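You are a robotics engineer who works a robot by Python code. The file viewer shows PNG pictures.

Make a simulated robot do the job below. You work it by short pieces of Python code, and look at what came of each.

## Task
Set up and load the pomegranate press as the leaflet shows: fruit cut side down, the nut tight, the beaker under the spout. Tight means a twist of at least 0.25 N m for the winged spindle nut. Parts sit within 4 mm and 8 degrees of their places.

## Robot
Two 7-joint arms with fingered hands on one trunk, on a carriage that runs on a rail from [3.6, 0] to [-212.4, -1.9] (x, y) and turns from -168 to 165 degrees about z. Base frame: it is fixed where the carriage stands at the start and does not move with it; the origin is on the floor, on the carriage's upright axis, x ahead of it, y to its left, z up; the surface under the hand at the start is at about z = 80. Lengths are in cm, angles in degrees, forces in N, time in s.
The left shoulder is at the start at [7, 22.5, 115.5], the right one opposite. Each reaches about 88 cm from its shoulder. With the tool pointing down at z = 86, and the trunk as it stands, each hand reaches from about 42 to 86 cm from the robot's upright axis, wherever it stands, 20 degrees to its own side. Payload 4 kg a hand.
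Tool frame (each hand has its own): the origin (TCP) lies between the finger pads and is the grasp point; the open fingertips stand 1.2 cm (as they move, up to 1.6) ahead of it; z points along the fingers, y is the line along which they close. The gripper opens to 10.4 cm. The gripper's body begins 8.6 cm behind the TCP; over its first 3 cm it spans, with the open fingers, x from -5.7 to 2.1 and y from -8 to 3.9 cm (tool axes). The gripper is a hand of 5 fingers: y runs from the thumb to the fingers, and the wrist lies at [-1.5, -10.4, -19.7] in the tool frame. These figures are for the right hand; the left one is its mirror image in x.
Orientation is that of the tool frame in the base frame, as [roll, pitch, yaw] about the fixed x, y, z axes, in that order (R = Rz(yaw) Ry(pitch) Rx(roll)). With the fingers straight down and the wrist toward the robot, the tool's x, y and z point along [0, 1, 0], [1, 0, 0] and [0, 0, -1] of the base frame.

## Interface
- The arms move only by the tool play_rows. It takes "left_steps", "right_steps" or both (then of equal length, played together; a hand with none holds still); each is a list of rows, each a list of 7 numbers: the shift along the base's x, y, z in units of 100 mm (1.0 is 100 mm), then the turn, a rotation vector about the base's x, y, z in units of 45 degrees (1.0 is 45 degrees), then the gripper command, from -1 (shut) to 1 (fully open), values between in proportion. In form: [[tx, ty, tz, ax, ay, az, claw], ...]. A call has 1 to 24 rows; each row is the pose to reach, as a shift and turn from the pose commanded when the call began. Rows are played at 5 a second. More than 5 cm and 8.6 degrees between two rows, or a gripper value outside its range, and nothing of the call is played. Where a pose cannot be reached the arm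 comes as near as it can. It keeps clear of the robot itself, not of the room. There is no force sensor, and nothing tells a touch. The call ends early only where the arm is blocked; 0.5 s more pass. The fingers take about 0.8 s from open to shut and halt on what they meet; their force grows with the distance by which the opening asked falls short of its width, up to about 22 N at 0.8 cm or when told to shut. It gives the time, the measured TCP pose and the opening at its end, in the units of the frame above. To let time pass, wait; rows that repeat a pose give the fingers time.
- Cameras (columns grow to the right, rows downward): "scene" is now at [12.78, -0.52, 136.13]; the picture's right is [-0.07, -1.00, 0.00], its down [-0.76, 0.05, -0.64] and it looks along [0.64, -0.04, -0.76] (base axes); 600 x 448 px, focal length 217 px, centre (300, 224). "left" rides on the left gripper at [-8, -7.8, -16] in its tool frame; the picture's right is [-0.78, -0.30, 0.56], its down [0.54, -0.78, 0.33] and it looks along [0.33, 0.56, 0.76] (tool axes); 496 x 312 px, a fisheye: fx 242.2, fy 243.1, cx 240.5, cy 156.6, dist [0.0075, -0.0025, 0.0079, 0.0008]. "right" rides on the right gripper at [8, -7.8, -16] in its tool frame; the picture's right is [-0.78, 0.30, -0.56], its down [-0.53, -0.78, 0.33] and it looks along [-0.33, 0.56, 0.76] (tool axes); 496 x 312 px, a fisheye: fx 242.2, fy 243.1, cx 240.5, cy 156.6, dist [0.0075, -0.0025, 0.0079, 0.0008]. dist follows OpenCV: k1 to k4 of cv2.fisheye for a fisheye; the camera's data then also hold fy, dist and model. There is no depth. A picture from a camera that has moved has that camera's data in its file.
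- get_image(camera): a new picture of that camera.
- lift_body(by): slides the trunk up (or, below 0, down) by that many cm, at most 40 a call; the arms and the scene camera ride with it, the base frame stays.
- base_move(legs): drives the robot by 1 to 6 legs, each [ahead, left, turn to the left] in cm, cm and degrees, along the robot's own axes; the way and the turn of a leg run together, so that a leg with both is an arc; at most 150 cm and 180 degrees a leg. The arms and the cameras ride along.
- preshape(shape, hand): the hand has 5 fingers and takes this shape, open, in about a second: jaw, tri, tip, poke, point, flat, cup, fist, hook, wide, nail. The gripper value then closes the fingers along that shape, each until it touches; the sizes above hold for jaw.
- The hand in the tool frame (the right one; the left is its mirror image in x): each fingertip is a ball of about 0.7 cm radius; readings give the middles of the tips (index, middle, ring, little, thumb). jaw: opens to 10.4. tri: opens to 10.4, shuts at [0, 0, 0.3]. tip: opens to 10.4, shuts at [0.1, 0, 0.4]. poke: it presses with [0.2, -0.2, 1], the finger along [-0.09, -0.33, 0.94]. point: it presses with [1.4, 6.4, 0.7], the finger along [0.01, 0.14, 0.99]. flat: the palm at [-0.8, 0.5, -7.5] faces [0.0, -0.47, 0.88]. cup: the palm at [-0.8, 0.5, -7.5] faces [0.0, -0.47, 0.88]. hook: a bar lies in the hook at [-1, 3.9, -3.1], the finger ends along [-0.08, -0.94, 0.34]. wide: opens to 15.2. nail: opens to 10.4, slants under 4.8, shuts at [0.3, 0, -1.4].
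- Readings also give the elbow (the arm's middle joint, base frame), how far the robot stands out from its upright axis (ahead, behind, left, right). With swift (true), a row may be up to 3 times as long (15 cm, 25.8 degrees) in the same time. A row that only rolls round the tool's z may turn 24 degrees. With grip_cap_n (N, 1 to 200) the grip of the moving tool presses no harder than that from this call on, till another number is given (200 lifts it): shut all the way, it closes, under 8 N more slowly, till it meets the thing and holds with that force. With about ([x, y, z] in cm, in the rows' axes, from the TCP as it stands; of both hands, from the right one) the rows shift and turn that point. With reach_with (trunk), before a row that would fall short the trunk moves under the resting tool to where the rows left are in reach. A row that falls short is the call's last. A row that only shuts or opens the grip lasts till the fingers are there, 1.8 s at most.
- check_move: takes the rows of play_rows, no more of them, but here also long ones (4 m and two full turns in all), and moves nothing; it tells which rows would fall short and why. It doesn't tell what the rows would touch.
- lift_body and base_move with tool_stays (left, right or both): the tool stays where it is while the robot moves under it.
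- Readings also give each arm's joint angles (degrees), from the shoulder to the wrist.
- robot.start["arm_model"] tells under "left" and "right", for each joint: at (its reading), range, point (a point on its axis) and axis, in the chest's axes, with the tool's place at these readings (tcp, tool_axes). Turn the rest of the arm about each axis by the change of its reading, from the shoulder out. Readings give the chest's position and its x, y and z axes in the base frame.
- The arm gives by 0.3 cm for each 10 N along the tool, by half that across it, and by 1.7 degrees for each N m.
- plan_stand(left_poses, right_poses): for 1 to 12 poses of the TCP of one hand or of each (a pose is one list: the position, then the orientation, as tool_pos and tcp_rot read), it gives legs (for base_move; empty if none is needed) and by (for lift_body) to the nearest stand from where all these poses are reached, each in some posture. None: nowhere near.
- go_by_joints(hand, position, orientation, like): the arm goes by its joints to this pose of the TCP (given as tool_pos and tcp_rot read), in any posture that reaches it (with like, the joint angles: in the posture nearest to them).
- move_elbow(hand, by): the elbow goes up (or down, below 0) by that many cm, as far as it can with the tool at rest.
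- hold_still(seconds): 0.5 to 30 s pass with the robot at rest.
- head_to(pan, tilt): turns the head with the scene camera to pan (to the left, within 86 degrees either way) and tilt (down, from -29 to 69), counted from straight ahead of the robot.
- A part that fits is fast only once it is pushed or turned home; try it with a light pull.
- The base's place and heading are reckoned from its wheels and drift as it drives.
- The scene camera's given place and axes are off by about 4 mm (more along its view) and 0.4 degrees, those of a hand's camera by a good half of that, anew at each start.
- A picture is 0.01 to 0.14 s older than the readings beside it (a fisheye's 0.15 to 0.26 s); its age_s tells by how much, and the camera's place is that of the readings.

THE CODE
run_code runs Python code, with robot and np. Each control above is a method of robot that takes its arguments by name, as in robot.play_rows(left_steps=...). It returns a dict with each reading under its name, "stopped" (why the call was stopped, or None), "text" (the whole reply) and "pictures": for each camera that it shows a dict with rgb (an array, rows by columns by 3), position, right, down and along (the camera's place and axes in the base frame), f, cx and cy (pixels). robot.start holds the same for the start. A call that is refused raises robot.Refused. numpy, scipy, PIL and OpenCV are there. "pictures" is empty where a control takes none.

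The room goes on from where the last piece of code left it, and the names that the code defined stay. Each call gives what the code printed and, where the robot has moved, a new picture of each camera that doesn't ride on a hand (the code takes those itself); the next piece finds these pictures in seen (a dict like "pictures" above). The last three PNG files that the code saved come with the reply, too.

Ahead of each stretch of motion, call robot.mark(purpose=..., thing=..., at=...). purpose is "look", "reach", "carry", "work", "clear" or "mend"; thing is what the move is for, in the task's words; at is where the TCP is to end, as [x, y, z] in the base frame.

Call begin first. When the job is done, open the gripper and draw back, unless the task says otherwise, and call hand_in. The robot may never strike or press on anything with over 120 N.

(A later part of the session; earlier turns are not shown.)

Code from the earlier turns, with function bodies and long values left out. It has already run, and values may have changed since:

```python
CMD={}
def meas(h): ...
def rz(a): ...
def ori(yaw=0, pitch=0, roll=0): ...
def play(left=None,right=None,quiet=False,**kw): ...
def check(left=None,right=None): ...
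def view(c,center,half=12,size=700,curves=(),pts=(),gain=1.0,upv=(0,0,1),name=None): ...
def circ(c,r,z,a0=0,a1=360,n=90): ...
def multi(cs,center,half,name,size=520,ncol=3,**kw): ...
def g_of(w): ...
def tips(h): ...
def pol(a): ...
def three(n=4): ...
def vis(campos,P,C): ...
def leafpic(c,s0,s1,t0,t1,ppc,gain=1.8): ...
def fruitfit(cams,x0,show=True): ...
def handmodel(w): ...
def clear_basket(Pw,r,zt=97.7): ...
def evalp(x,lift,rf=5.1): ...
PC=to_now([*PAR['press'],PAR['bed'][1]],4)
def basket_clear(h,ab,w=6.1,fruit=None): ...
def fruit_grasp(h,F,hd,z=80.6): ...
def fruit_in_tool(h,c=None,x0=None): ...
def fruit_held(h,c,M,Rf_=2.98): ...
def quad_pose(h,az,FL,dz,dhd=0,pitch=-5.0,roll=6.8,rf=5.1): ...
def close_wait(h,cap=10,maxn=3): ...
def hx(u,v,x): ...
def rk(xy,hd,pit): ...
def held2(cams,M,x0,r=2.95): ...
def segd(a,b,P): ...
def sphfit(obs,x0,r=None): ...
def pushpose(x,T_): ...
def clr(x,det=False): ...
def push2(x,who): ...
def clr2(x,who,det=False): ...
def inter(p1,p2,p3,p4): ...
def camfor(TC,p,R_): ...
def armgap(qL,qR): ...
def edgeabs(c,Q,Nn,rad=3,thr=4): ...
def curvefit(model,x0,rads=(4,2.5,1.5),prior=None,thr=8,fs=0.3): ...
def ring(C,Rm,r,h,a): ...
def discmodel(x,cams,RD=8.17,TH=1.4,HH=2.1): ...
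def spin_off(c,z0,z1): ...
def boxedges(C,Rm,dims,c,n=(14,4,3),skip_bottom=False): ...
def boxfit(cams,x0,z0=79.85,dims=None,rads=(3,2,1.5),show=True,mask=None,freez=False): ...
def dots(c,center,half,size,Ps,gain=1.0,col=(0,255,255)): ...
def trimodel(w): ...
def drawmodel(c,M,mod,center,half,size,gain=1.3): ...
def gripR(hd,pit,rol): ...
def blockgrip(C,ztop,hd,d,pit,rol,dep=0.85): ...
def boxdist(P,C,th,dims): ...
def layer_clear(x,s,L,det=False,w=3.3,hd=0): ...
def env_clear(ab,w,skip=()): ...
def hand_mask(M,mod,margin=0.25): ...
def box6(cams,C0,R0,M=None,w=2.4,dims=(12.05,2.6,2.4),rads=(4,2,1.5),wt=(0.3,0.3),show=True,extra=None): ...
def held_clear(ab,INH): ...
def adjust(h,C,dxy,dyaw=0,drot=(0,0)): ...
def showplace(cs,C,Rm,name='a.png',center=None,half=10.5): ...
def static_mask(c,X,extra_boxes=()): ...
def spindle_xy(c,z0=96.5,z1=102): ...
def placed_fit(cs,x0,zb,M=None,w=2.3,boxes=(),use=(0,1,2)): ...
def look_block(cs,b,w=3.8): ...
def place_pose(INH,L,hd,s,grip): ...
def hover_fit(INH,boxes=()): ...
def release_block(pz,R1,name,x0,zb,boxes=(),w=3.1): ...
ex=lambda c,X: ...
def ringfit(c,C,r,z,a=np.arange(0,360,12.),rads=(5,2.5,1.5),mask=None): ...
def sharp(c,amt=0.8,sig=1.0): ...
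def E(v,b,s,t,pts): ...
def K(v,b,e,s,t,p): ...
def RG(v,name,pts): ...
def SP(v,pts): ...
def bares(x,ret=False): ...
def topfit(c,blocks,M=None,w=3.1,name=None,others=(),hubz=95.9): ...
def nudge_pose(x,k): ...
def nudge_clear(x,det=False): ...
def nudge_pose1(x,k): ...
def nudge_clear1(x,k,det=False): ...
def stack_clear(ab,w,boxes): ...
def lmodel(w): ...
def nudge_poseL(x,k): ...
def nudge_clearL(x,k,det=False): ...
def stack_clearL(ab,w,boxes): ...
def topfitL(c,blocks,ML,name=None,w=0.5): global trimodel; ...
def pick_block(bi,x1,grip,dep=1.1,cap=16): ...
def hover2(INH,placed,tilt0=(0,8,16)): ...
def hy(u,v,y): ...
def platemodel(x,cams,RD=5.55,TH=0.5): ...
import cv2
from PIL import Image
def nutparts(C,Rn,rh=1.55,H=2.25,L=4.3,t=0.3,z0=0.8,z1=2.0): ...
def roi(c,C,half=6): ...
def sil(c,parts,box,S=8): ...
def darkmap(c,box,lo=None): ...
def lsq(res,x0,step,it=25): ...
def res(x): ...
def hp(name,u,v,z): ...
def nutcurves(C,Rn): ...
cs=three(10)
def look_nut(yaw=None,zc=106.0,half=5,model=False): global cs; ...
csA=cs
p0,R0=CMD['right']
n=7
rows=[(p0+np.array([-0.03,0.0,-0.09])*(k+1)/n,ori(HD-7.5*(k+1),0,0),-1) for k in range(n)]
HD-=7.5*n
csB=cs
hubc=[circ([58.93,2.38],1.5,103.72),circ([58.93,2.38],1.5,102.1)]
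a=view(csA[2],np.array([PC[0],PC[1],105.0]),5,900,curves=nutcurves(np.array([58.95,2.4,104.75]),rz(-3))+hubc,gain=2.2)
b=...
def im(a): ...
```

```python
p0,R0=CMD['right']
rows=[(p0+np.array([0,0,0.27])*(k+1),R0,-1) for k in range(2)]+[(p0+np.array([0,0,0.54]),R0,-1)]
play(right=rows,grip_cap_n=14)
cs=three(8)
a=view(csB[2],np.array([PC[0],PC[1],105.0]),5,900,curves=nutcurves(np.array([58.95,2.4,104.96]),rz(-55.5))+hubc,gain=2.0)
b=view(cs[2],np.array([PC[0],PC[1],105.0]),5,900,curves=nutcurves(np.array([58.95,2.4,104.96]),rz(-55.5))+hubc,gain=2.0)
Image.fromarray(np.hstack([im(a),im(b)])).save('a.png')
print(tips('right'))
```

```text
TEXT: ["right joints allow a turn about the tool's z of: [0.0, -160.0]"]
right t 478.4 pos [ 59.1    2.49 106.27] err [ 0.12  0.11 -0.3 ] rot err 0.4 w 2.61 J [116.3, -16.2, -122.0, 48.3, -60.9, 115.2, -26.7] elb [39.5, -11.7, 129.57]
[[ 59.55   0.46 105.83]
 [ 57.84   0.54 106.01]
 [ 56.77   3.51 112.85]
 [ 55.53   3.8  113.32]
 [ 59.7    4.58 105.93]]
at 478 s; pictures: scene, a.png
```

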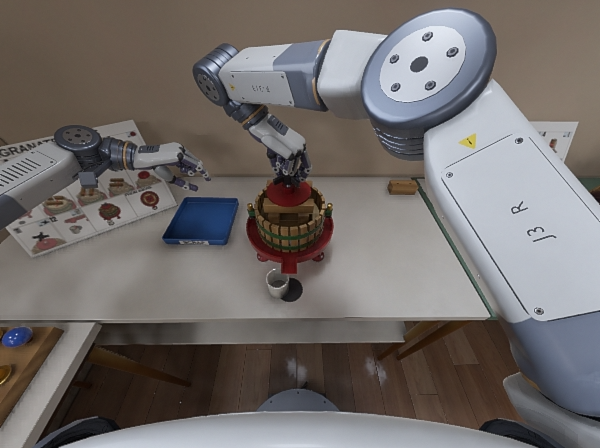

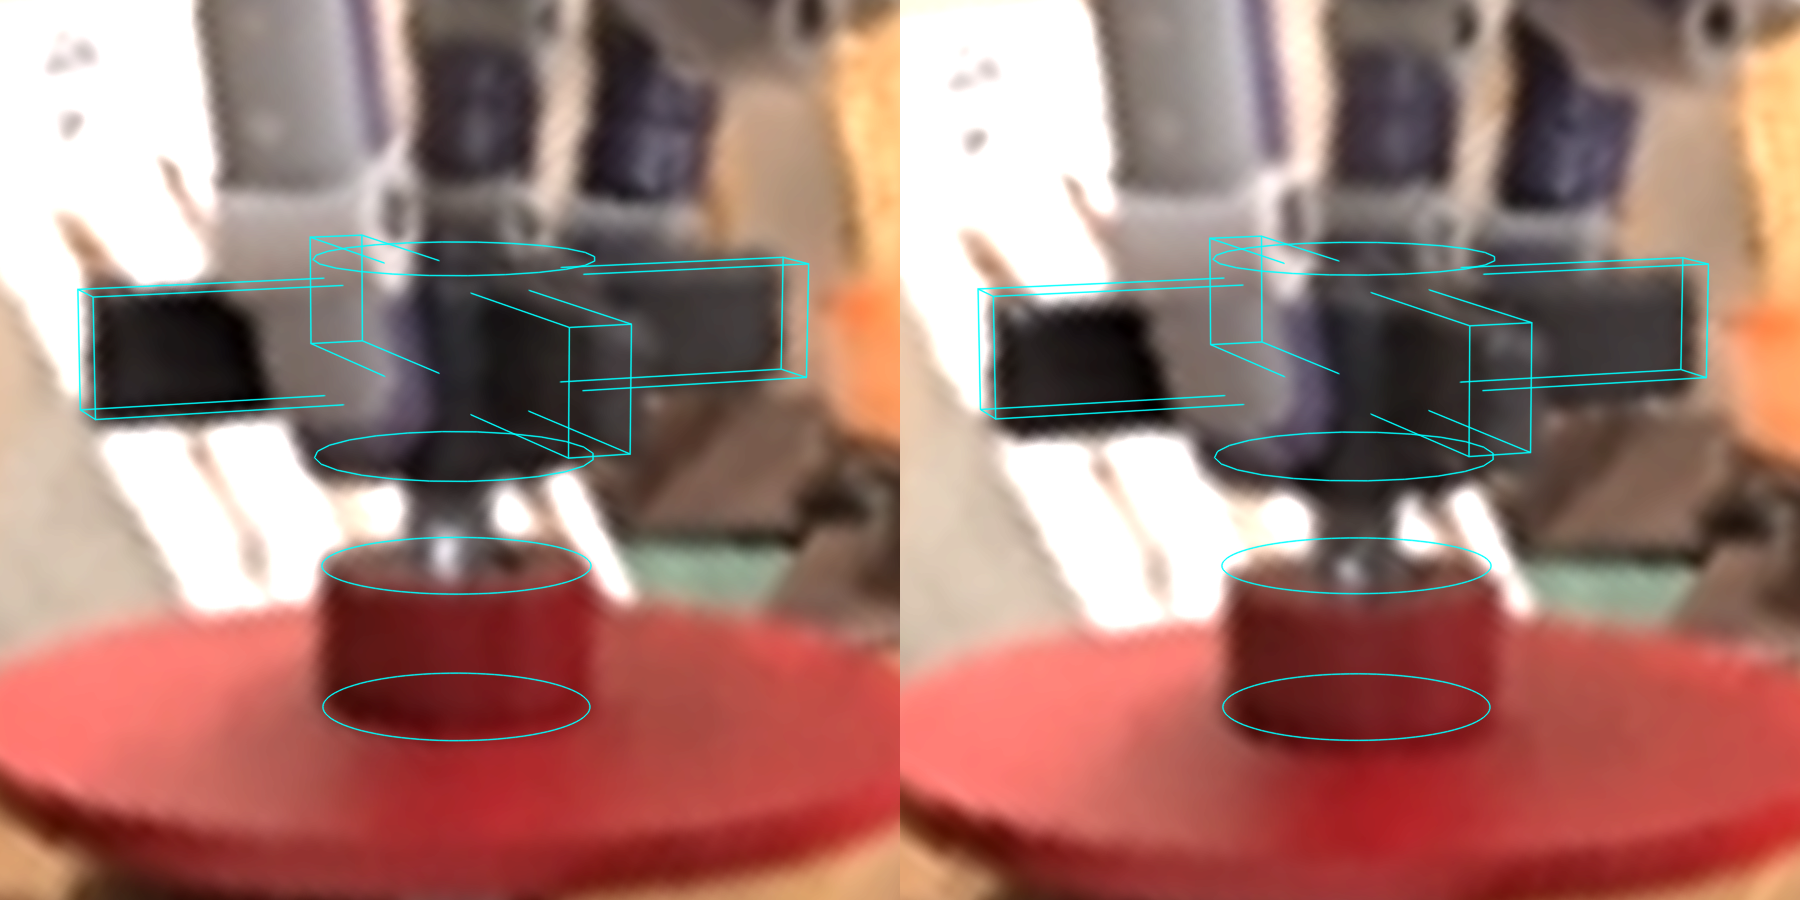

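```python
AX=np.array([59.0,2.38])
WC=8.6; gC=g_of(WC)
TH=np.array([0.03,-(WC/2+0.75),0.25])   # thumb tip in tool frame (to be read back)
def crank_pose(a,hd,z,r=3.3):
    R_=ori(hd,0,0)
    tp=np.r_[AX+r*np.array([np.cos(np.radians(a)),np.sin(np.radians(a))]),z]
    return tp-R_@TH,R_
p0,R0=CMD['right']
pe,_=crank_pose(77.5,HD,105.6)
print(p0,pe)
rows_open=[(np.r_[p0[:2],106.25],R0,g_of(4.5)),(np.r_[p0[:2]+(pe[:2]-p0[:2])*0.25,106.15],R0,g_of(7)),(np.r_[p0[:2]+(pe[:2]-p0[:2])*0.65,106.0],R0,gC),(pe,R0,gC)]
rows_c=[]
n=18
for k in range(1,n+1):
    a=77.5-(23+360)*k/n
    hd=min(-45,HD+6*k)
    p,R_=crank_pose(a,hd,105.6-0.35*k/n)
    rows_c.append((p,R_,gC))
r=check(right=rows_open+rows_c)
```

```text
[ 58.98   2.38 106.57] [ 58.59   0.68 105.85]
22 rows: every row is in reach
right fingertips at the last pose, as now bent (base frame): [[66.4, 0.8, 105.0], [65.4, -0.5, 105.1], [62.3, 0.1, 112.0], [61.5, -0.7, 112.5], [63.0, 3.1, 105.1]]
at 478 s; pictures: scene
```

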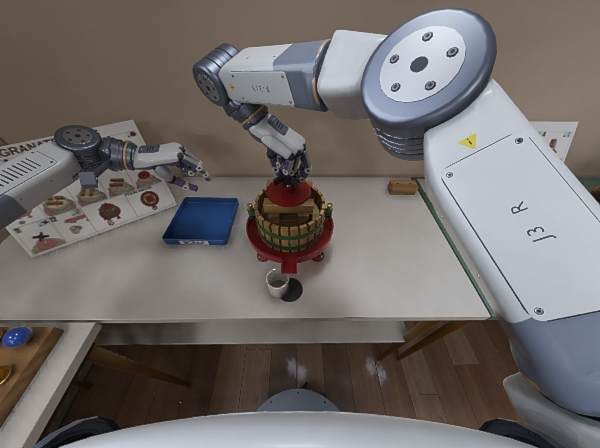

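```python
play(right=rows_open,grip_cap_n=200)
pm,Rm=meas('right'); T=tips('right'); print(T); print((T-pm)@Rm)
cs=three(6)
multi(cs,np.array([PC[0],PC[1],106.5]),8,'a.png',size=660,ncol=3,gain=1.5)
```

```text
TEXT: ["right joints allow a turn about the tool's z of: [20.0, -160.0]"]
right t 480.4 pos [ 58.6    0.75 105.8 ] err [ 0.01  0.07 -0.05] rot err 0.5 w 8.5 J [115.6, -11.6, -118.3, 54.5, -63.9, 115.1, -23.7] elb [40.06, -13.67, 129.47]
[[ 58.36  -4.29 105.42]
 [ 56.68  -4.   105.37]
 [ 56.32   2.02 111.44]
 [ 55.19   2.38 112.11]
 [ 59.69   5.71 105.44]]
[[ 0.87  4.97  0.41]
 [-0.84  5.05  0.47]
 [-2.52 -0.7  -5.64]
 [-3.7  -0.8  -6.3 ]
 [-0.02 -5.08  0.32]]
at 480 s; pictures: scene, a.png
```

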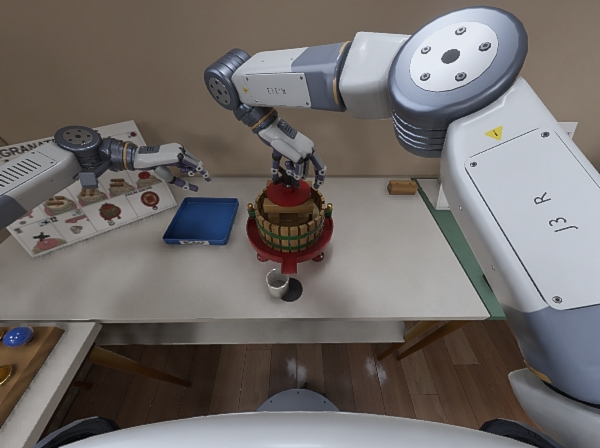

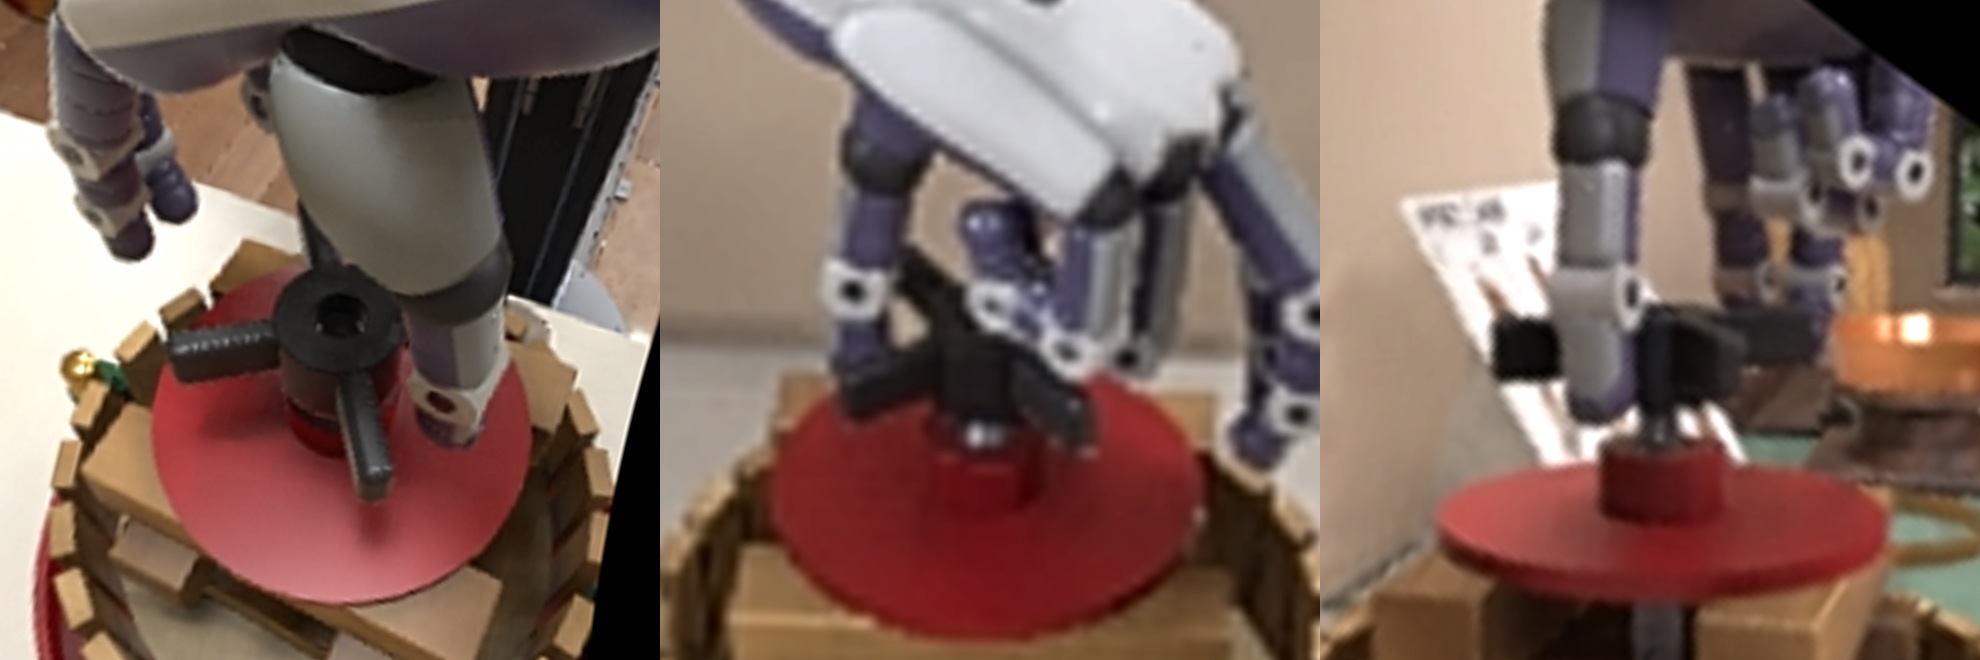

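```python
robot.mark(purpose='work',thing='winged spindle nut',at=[64.5,1.5,105.4])
play(right=rows_c[:7])
def crank_state():
    global cs
    pm,Rm=meas('right'); T=tips('right'); d=T[4,:2]-AX-[0.1,0.12]
    print('thumb tool',((T-pm)@Rm)[4],'angle %.1f r %.2f z %.2f'%(np.degrees(np.arctan2(d[1],d[0])),np.hypot(*d),T[4,2]))
    cs=three(6)
    multi(cs,np.array([PC[0],PC[1],105.0]),6,'a.png',size=660,ncol=3,gain=1.6)
crank_state(); print(77.5-383*7/18)
```

```text
TEXT: ["right joints allow a turn about the tool's z of: [60.0, -110.0]"]
right t 482.3 pos [ 62.53  -5.22 105.64] err [ 0.02 -0.06 -0.07] rot err 0.5 w 8.56 J [116.4, 5.9, -111.4, 78.8, -90.5, 101.1, -54.7] elb [40.96, -24.17, 130.45]
thumb tool [ 0.06 -4.73  0.41] angle -71.9 r 3.76 z 105.20
-71.44444444444446
at 482 s; pictures: scene, a.png
```

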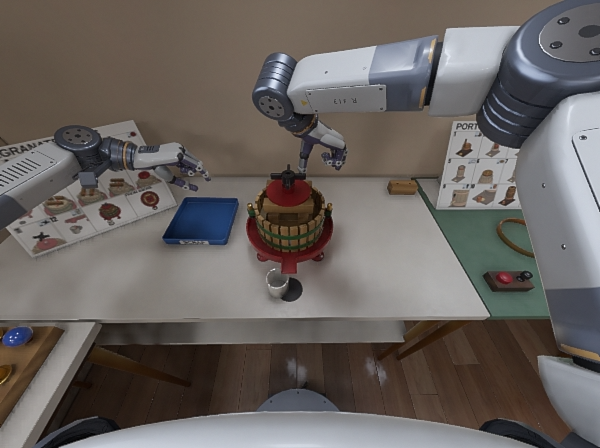

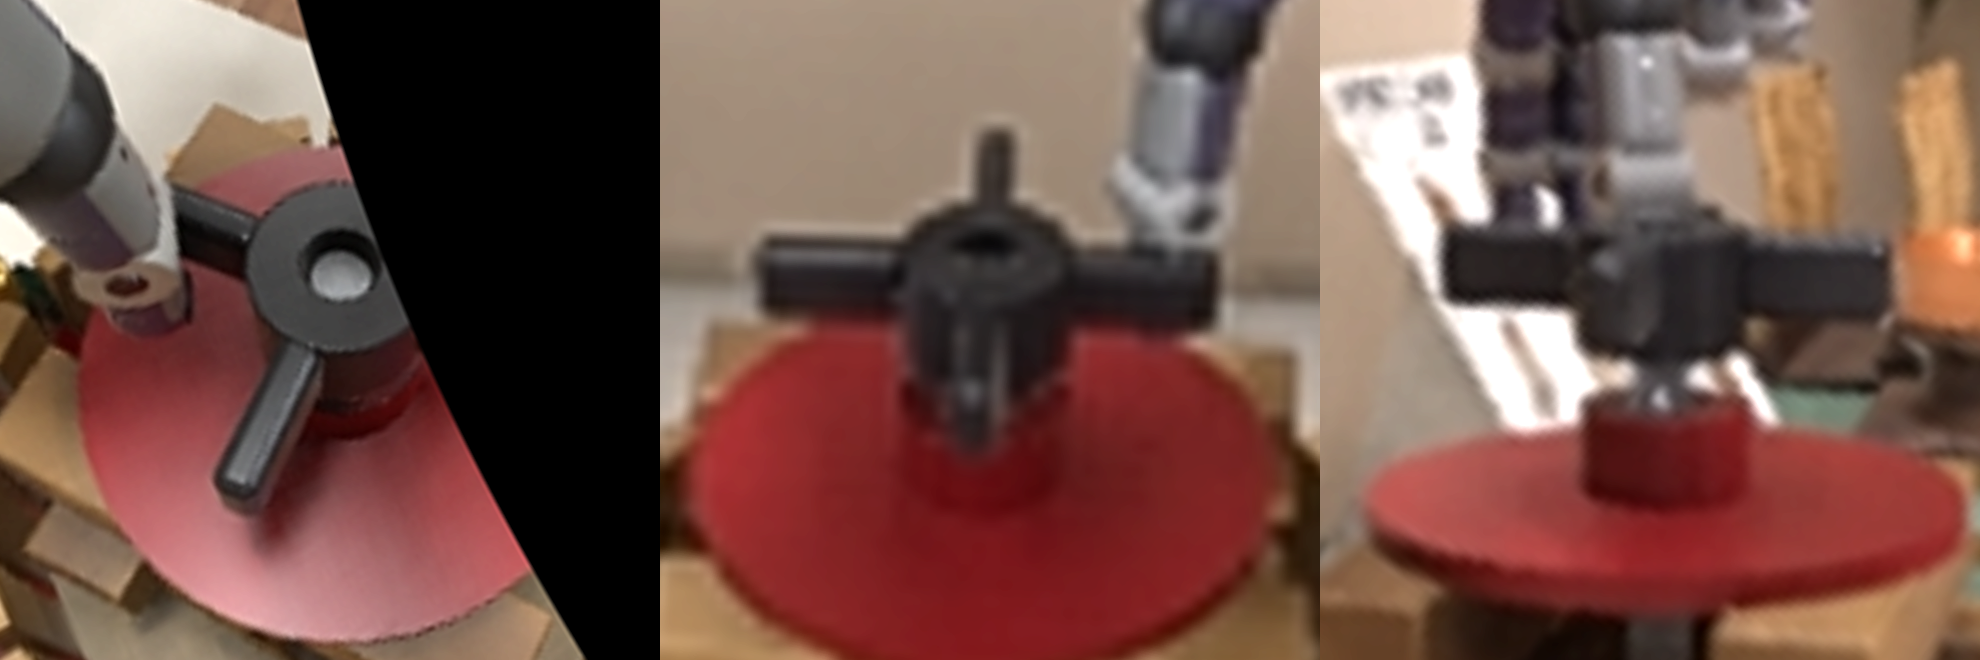

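```python
def gapview(cs,zn,yaw,zh=103.72,name='a.png'):
    hub=[circ([58.93,2.38],1.5,zh),circ([58.93,2.38],1.5,zh-1.62),circ([58.9,2.38],5.45,zh-1.62)]
    cv=nutcurves(np.array([58.95,2.4,zn]),rz(yaw))+hub
    a=view(cs[2],np.array([PC[0],PC[1],104.5]),5,900,curves=cv,gain=1.9)
    b=view(cs[1],np.array([PC[0],PC[1],104.5]),5,900,curves=cv,gain=1.9)
    Image.fromarray(np.hstack([im(a),im(b)])).save(name)
cs=three(12); csC=cs
gapview(cs,104.75,-1)
```

```text
at 482 s; pictures: a.png
```

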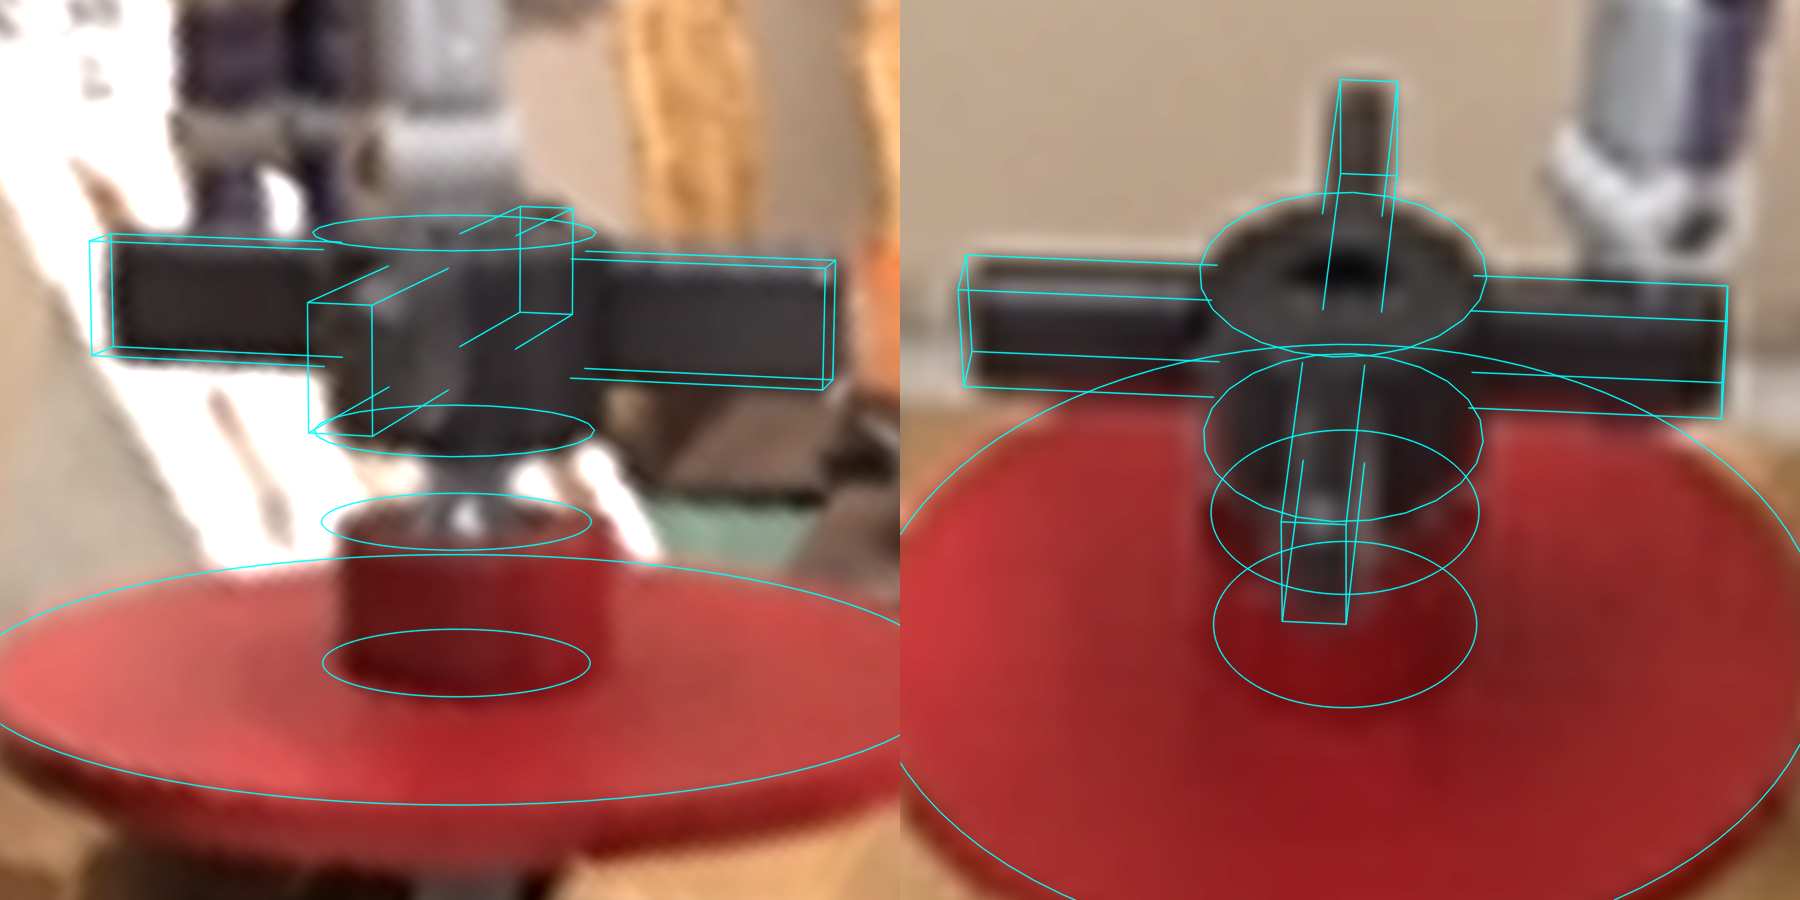

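```python
AN=77.5-383*7/18; ZT=105.6-0.35*7/18; HDc=HD+42
def crank(deg,dz,step=21,r=3.2,hd_to=-45):
    global AN,ZT,HDc
    n=int(np.ceil(deg/step)); rows=[]
    for k in range(1,n+1):
        HDc=min(hd_to,HDc+6) if HDc<hd_to else max(hd_to,HDc-6)
        p,R_=crank_pose(AN-deg*k/n,HDc,ZT+dz*k/n,r)
        rows.append((p,R_,gC))
    AN-=deg; ZT+=dz
    return rows
rows=crank(450,-0.5)
print(len(rows))
play(right=rows)
crank_state(); print(AN%360)
cs=three(12); csD=cs
gapview(cs,104.2,-1,103.65,'b.png')
```

```text
22
TEXT: ["right joints allow a turn about the tool's z of: [90.0, -100.0]"]
right t 487.2 pos [ 59.51  -2.18 104.91] err [-0.01  0.05 -0.3 ] rot err 0.2 w 8.46 J [117.9, 7.7, -109.7, 89.8, -93.5, 95.2, -59.0] elb [40.35, -25.25, 131.44]
thumb tool [-0.19 -5.02  0.32] angle -158.9 r 3.50 z 104.58
198.55555555555554
at 487 s; pictures: scene, a.png, b.png
```

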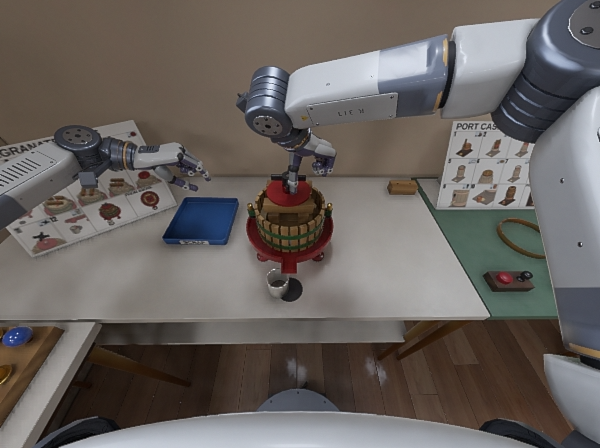

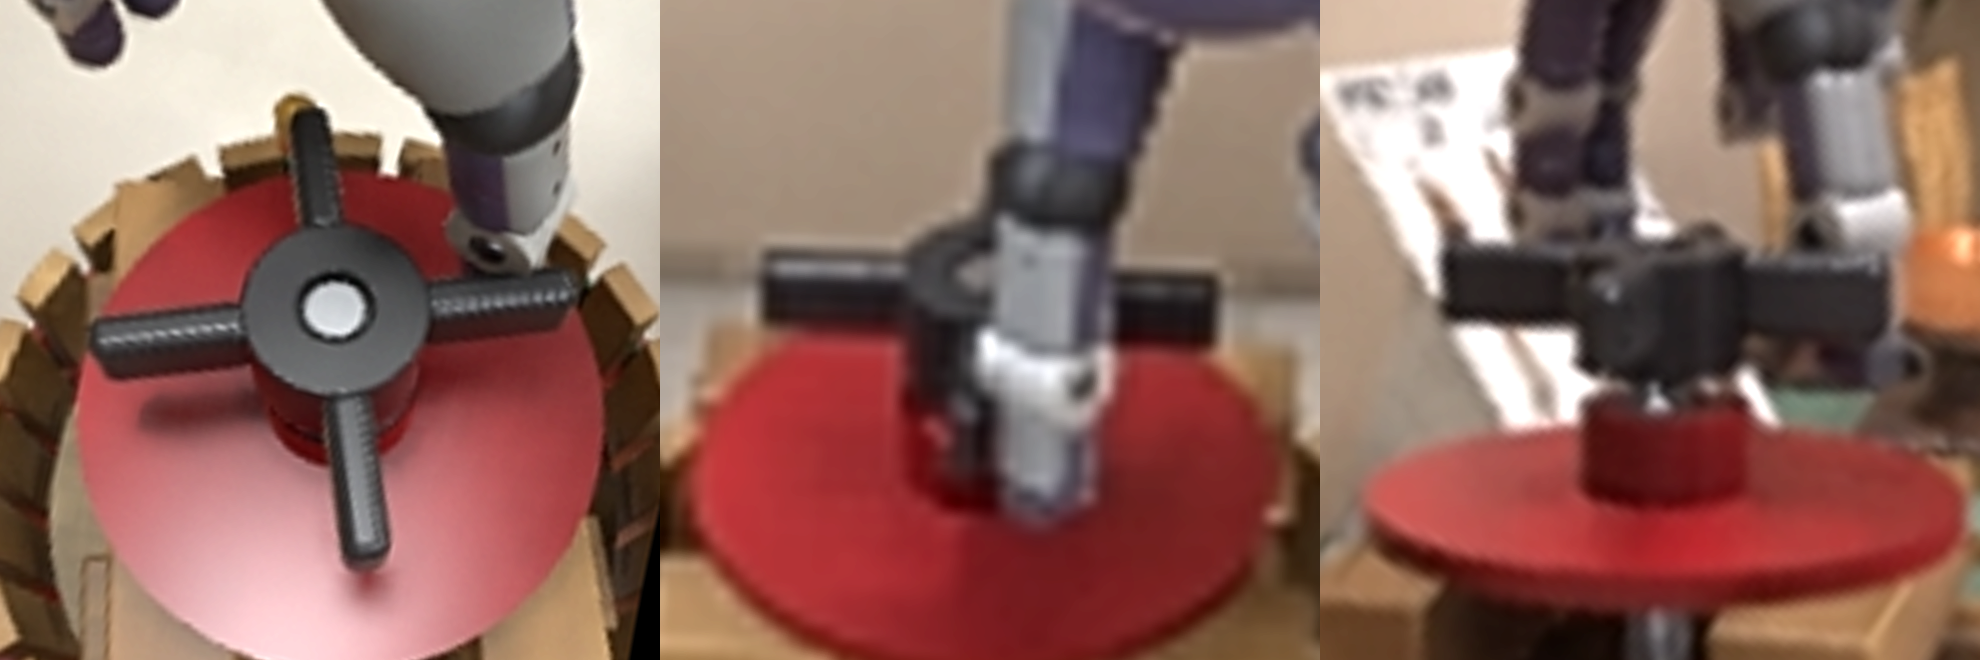

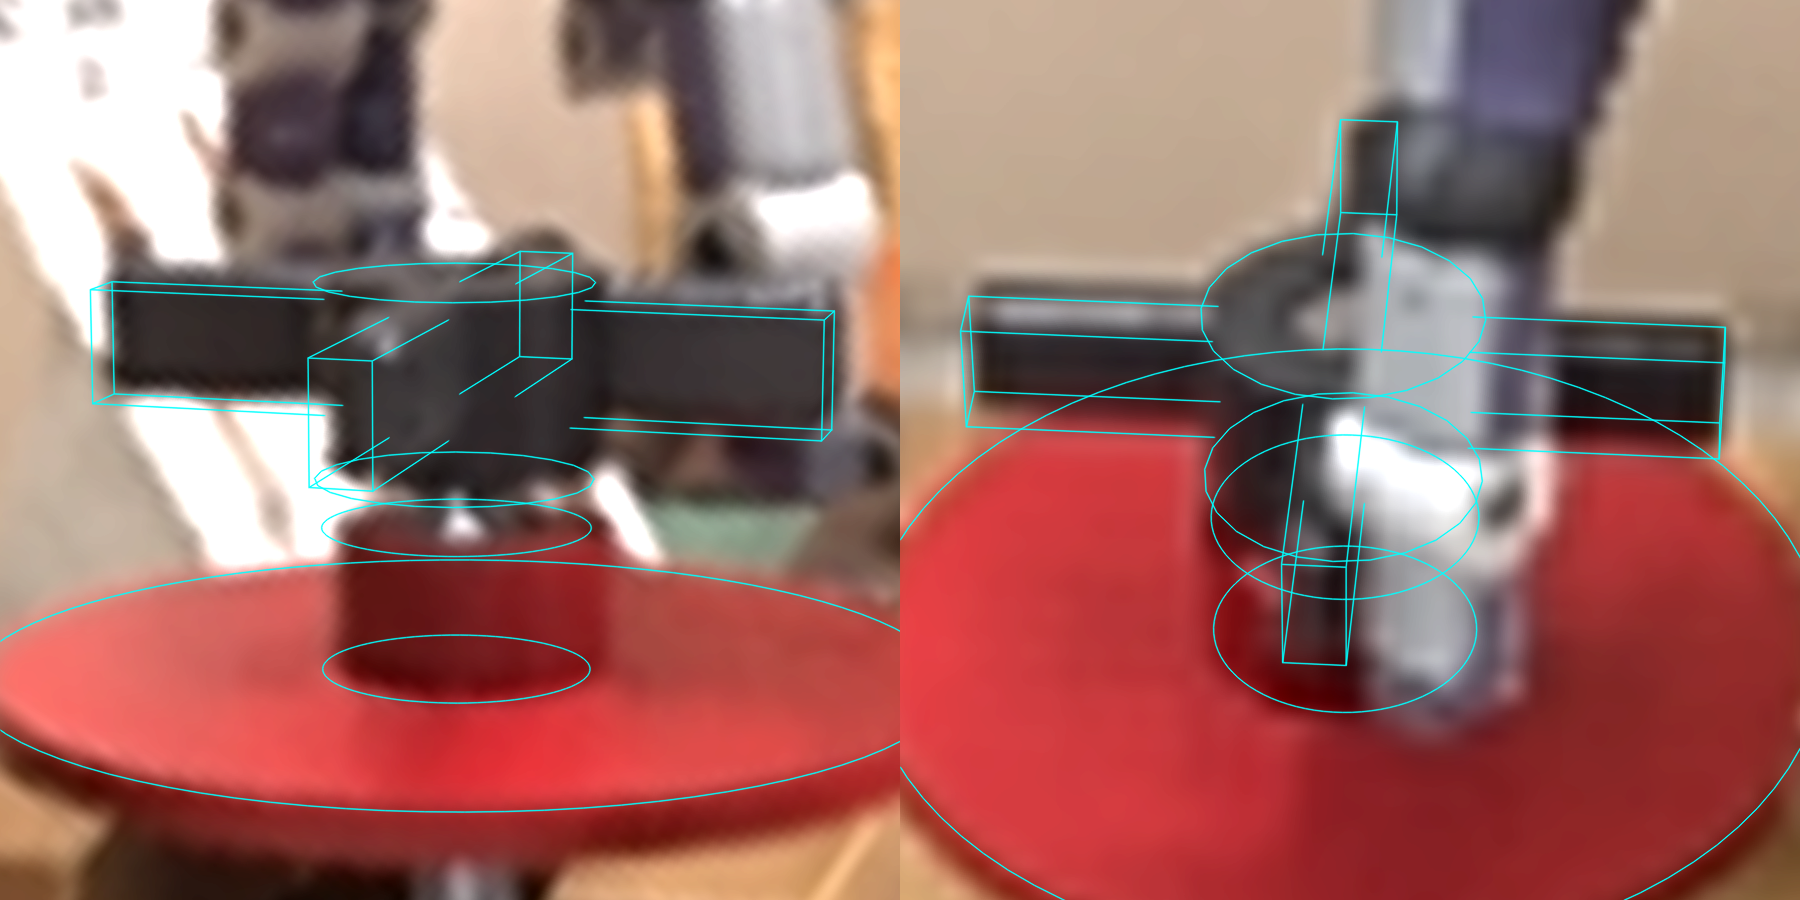

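```python
def edges(c):
    a=im(view(c,np.array([PC[0],PC[1],104.5]),5,900,gain=1.0)).astype(float)
    g=a.mean(2)
    def edge(prof,y0,y1,sign):
        d=np.gradient(cv2.GaussianBlur(prof[:,None],(0,0),3).ravel())*sign
        k=y0+np.argmax(d[y0:y1]); w=np.clip(d[k-12:k+13],0,None)**2
        return (w*np.arange(k-12,k+13)).sum()/w.sum()
    wing=edge(g[:,170:270].mean(1),330,520,+1)
    red=a[...,0]-a[...,1]
    plate=edge(red[:,700:780].mean(1),540,650,+1)
    hubb=edge(a[:,420:500,0].mean(1),670,730,+1)
    hubt=edge(red[:,350:385].mean(1),470,570,+1)
    return np.array([wing,plate,hubb,hubt])
eC,eD=edges(csC[2]),edges(csD[2]); print(eC,eD,(eD-eC)/90)
a=im(view(csD[2],np.array([PC[0],PC[1],104.2]),2.5,900,gain=2.2)); b=im(view(csD[0],np.array([PC[0],PC[1],104.8]),3,900,gain=2.0))
Image.fromarray(np.hstack([a,b])).save('a.png')
```

```text
[367.62 574.21 702.72 542.1 ] [400.23 571.92 699.08 539.24] [ 0.36 -0.03 -0.04 -0.03]
at 487 s; pictures: a.png
```

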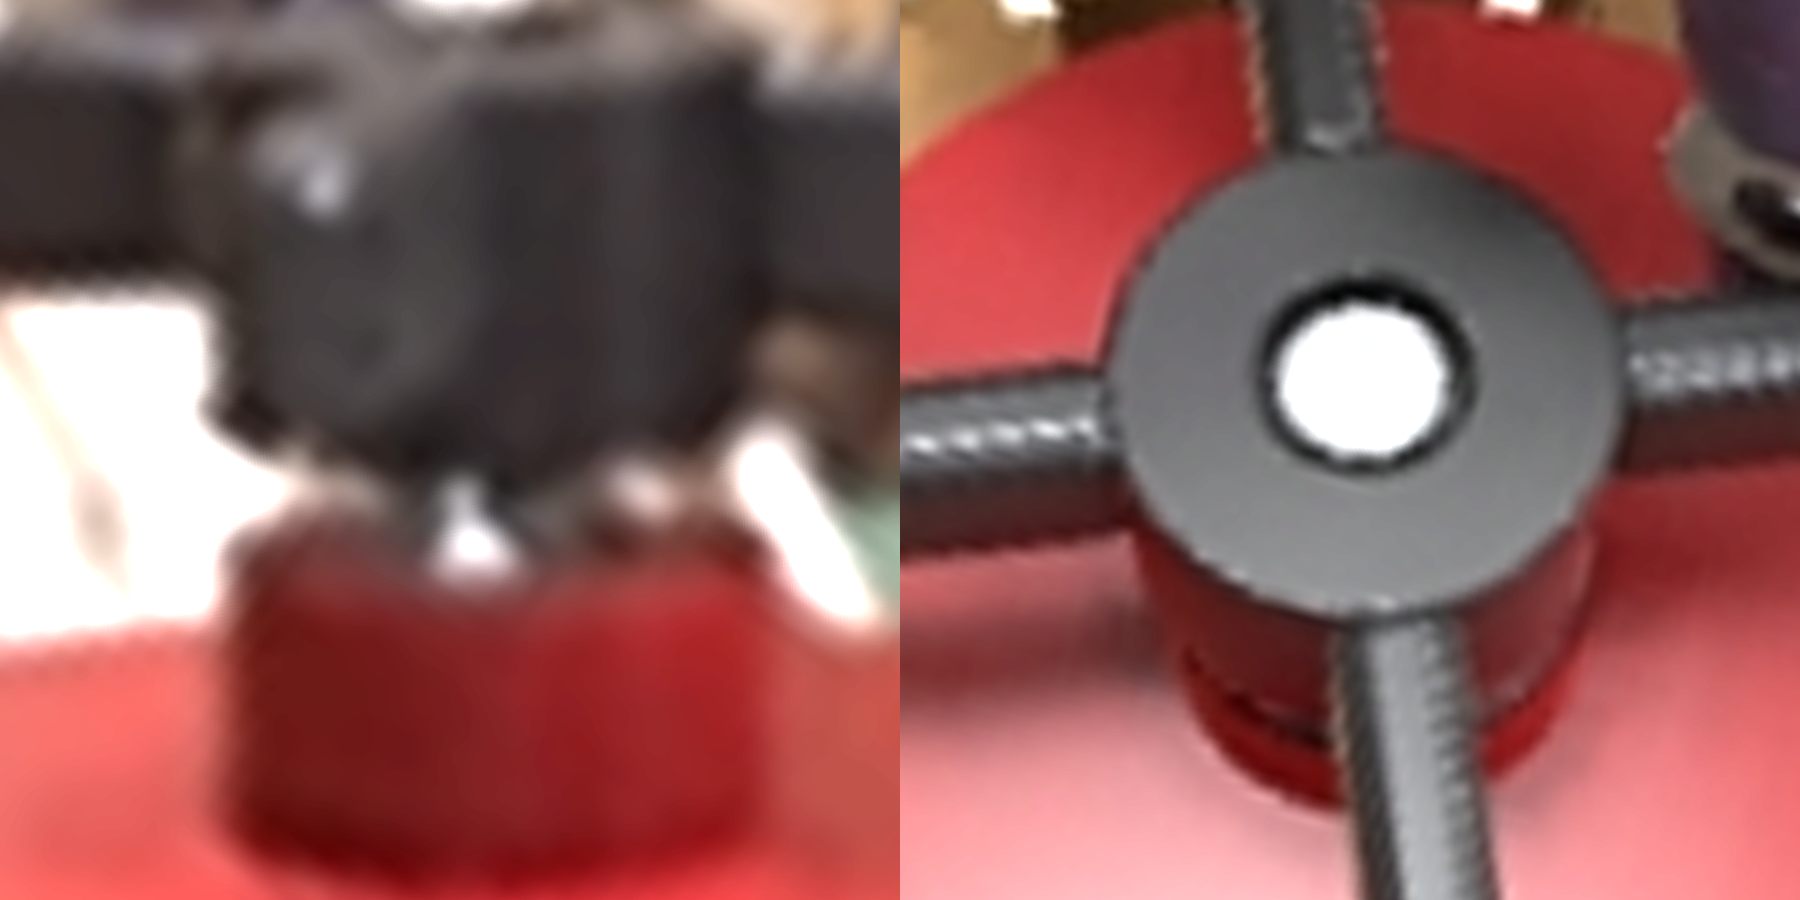

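```python
rows=crank(540,-0.25,step=22.5,r=3.2)
print(len(rows))
play(right=rows)
crank_state(); print(AN%360)
cs=three(12); csE=cs
eE=edges(csE[2]); print(eE,(eE-eD)/90)
a=im(view(csE[2],np.array([PC[0],PC[1],104.2]),2.5,900,gain=2.2)); b=im(view(csE[0],np.array([PC[0],PC[1],104.8]),3,900,gain=2.0))
Image.fromarray(np.hstack([a,b])).save('b.png')
```

```text
24
TEXT: ["right joints allow a turn about the tool's z of: [50.0, -90.0]"]
right t 492.5 pos [ 65.56  -0.16 104.79] err [-0.02  0.03 -0.17] rot err 0.1 w 8.65 J [113.6, 1.0, -110.3, 71.8, -95.8, 93.1, -69.2] elb [41.54, -21.44, 129.09]
thumb tool [ 0.2  -5.03  0.3 ] angle 18.8 r 3.22 z 104.48
18.555555555555657
[524.27 572.04 699.92 536.55] [ 1.38  0.    0.01 -0.03]
at 492 s; pictures: scene, a.png, b.png
```

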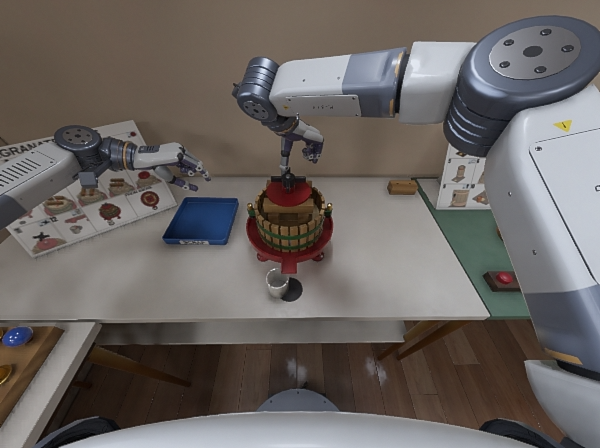

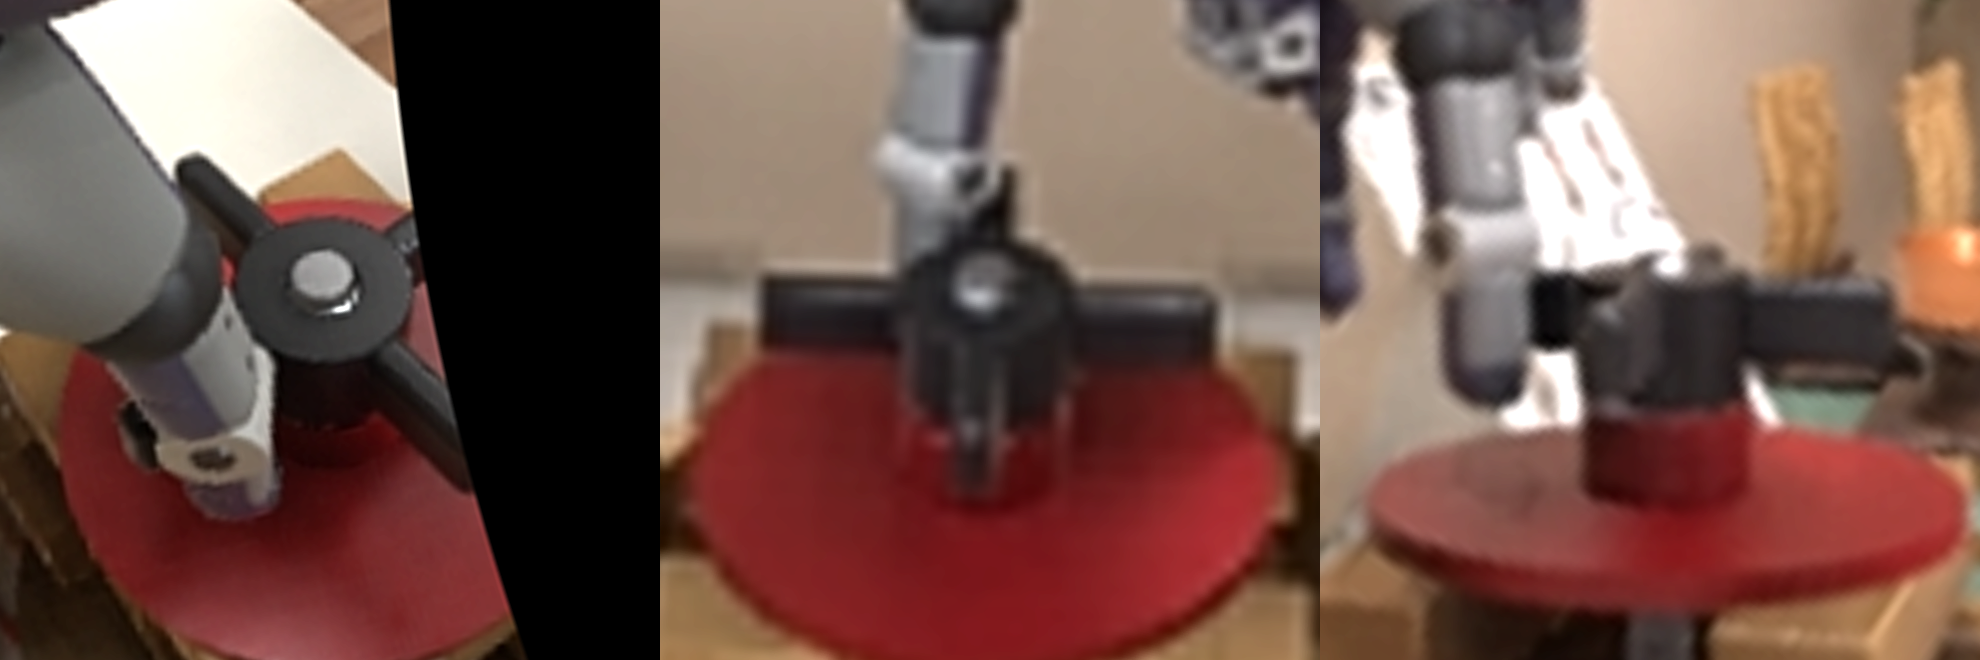

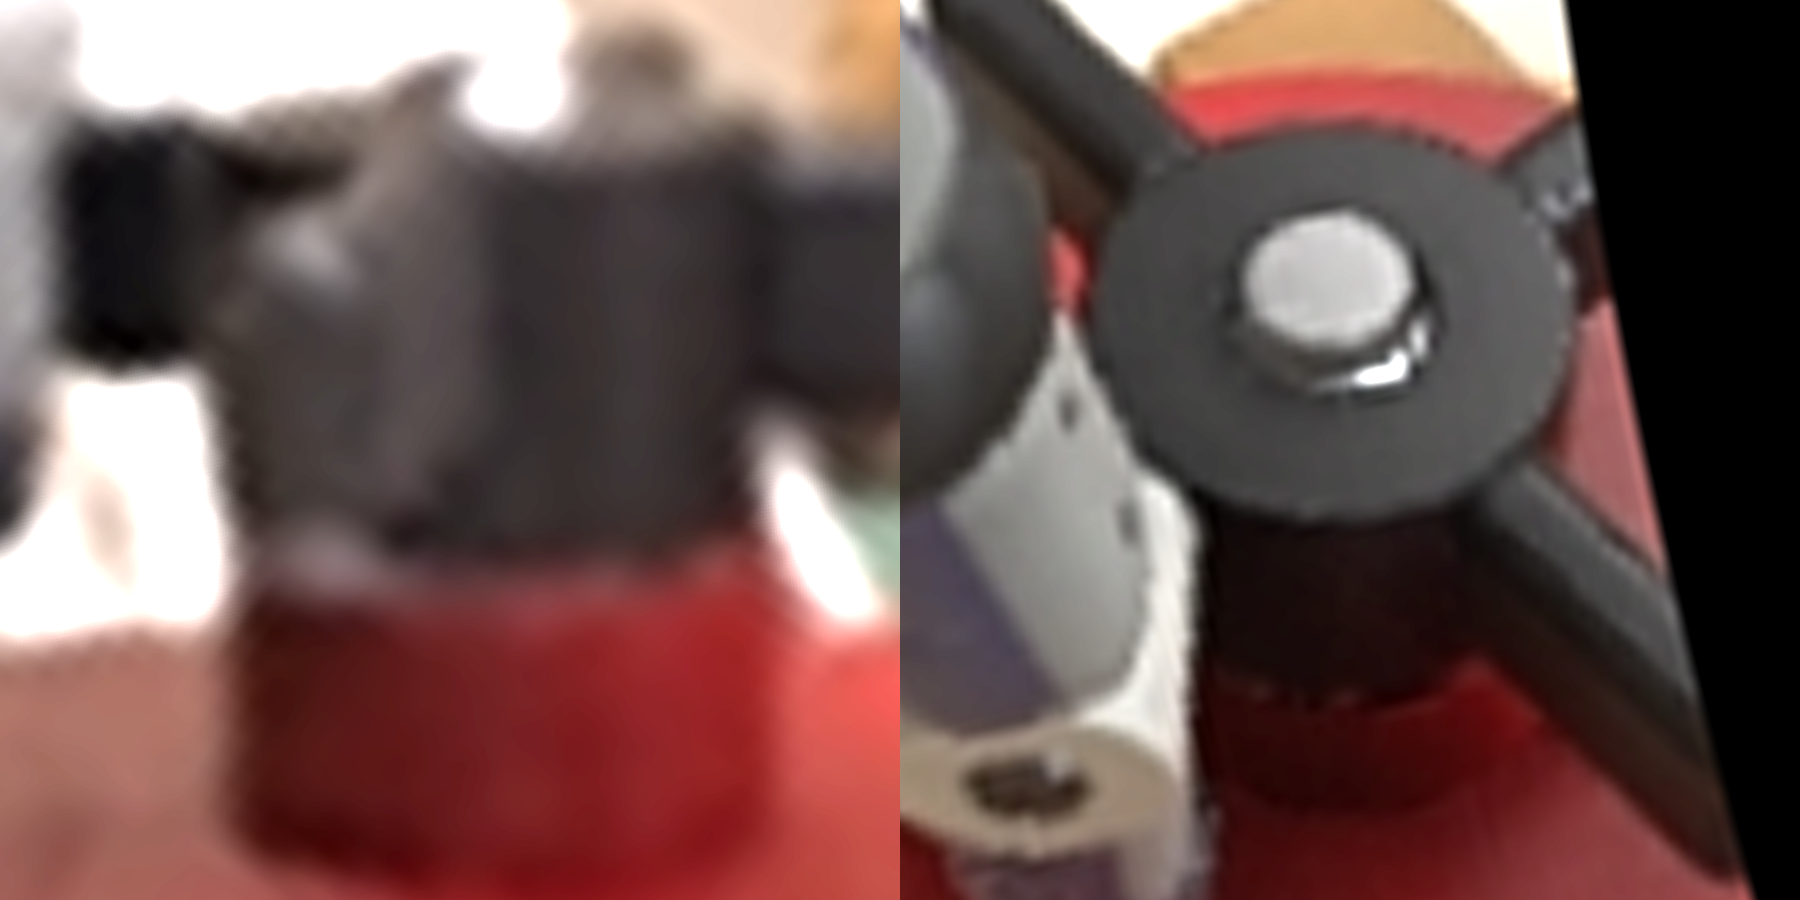

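```python
def lag():
    pm,Rm=meas('right'); T=tips('right'); d=T[4,:2]-AX-[0.1,0.12]
    a=np.degrees(np.arctan2(d[1],d[0])); l=(a-AN+180)%360-180
    print('AN %.1f lag %.1f r %.2f thumb'%(AN%360,l,np.hypot(*d)),((T-pm)@Rm)[4],'err',pm-CMD['right'][0])
    return l
play(right=crank(135,0,step=19.5,r=3.2,hd_to=-15),quiet=True)
l=lag()
k=0
while l<7 and k<4:
    play(right=crank(36,0,step=18,r=3.2,hd_to=-15),quiet=True); l=lag(); k+=1
crank_state()
```

```text
TEXT: ["right joints allow a turn about the tool's z of: [100.0, -60.0]"]
AN 243.6 lag -5.2 r 3.54 thumb [-0.1  -5.21  0.25] err [-0.15  0.07 -0.1 ]
TEXT: ["right joints allow a turn about the tool's z of: [100.0, -70.0]"]
AN 207.6 lag -4.0 r 3.30 thumb [ 0.15 -5.08  0.27] err [-0.09  0.17  0.09]
TEXT: ["right joints allow a turn about the tool's z of: [90.0, -70.0]"]
AN 171.6 lag 1.7 r 3.52 thumb [-0.02 -5.15  0.23] err [-0.11  0.11 -0.11]
TEXT: ["right joints allow a turn about the tool's z of: [80.0, -70.0]"]
AN 135.6 lag 15.1 r 3.44 thumb [-0.34 -5.25  0.27] err [-0.32 -0.09  0.02]
thumb tool [-0.34 -5.25  0.27] angle 150.7 r 3.44 z 104.71
at 498 s; pictures: scene, a.png
```

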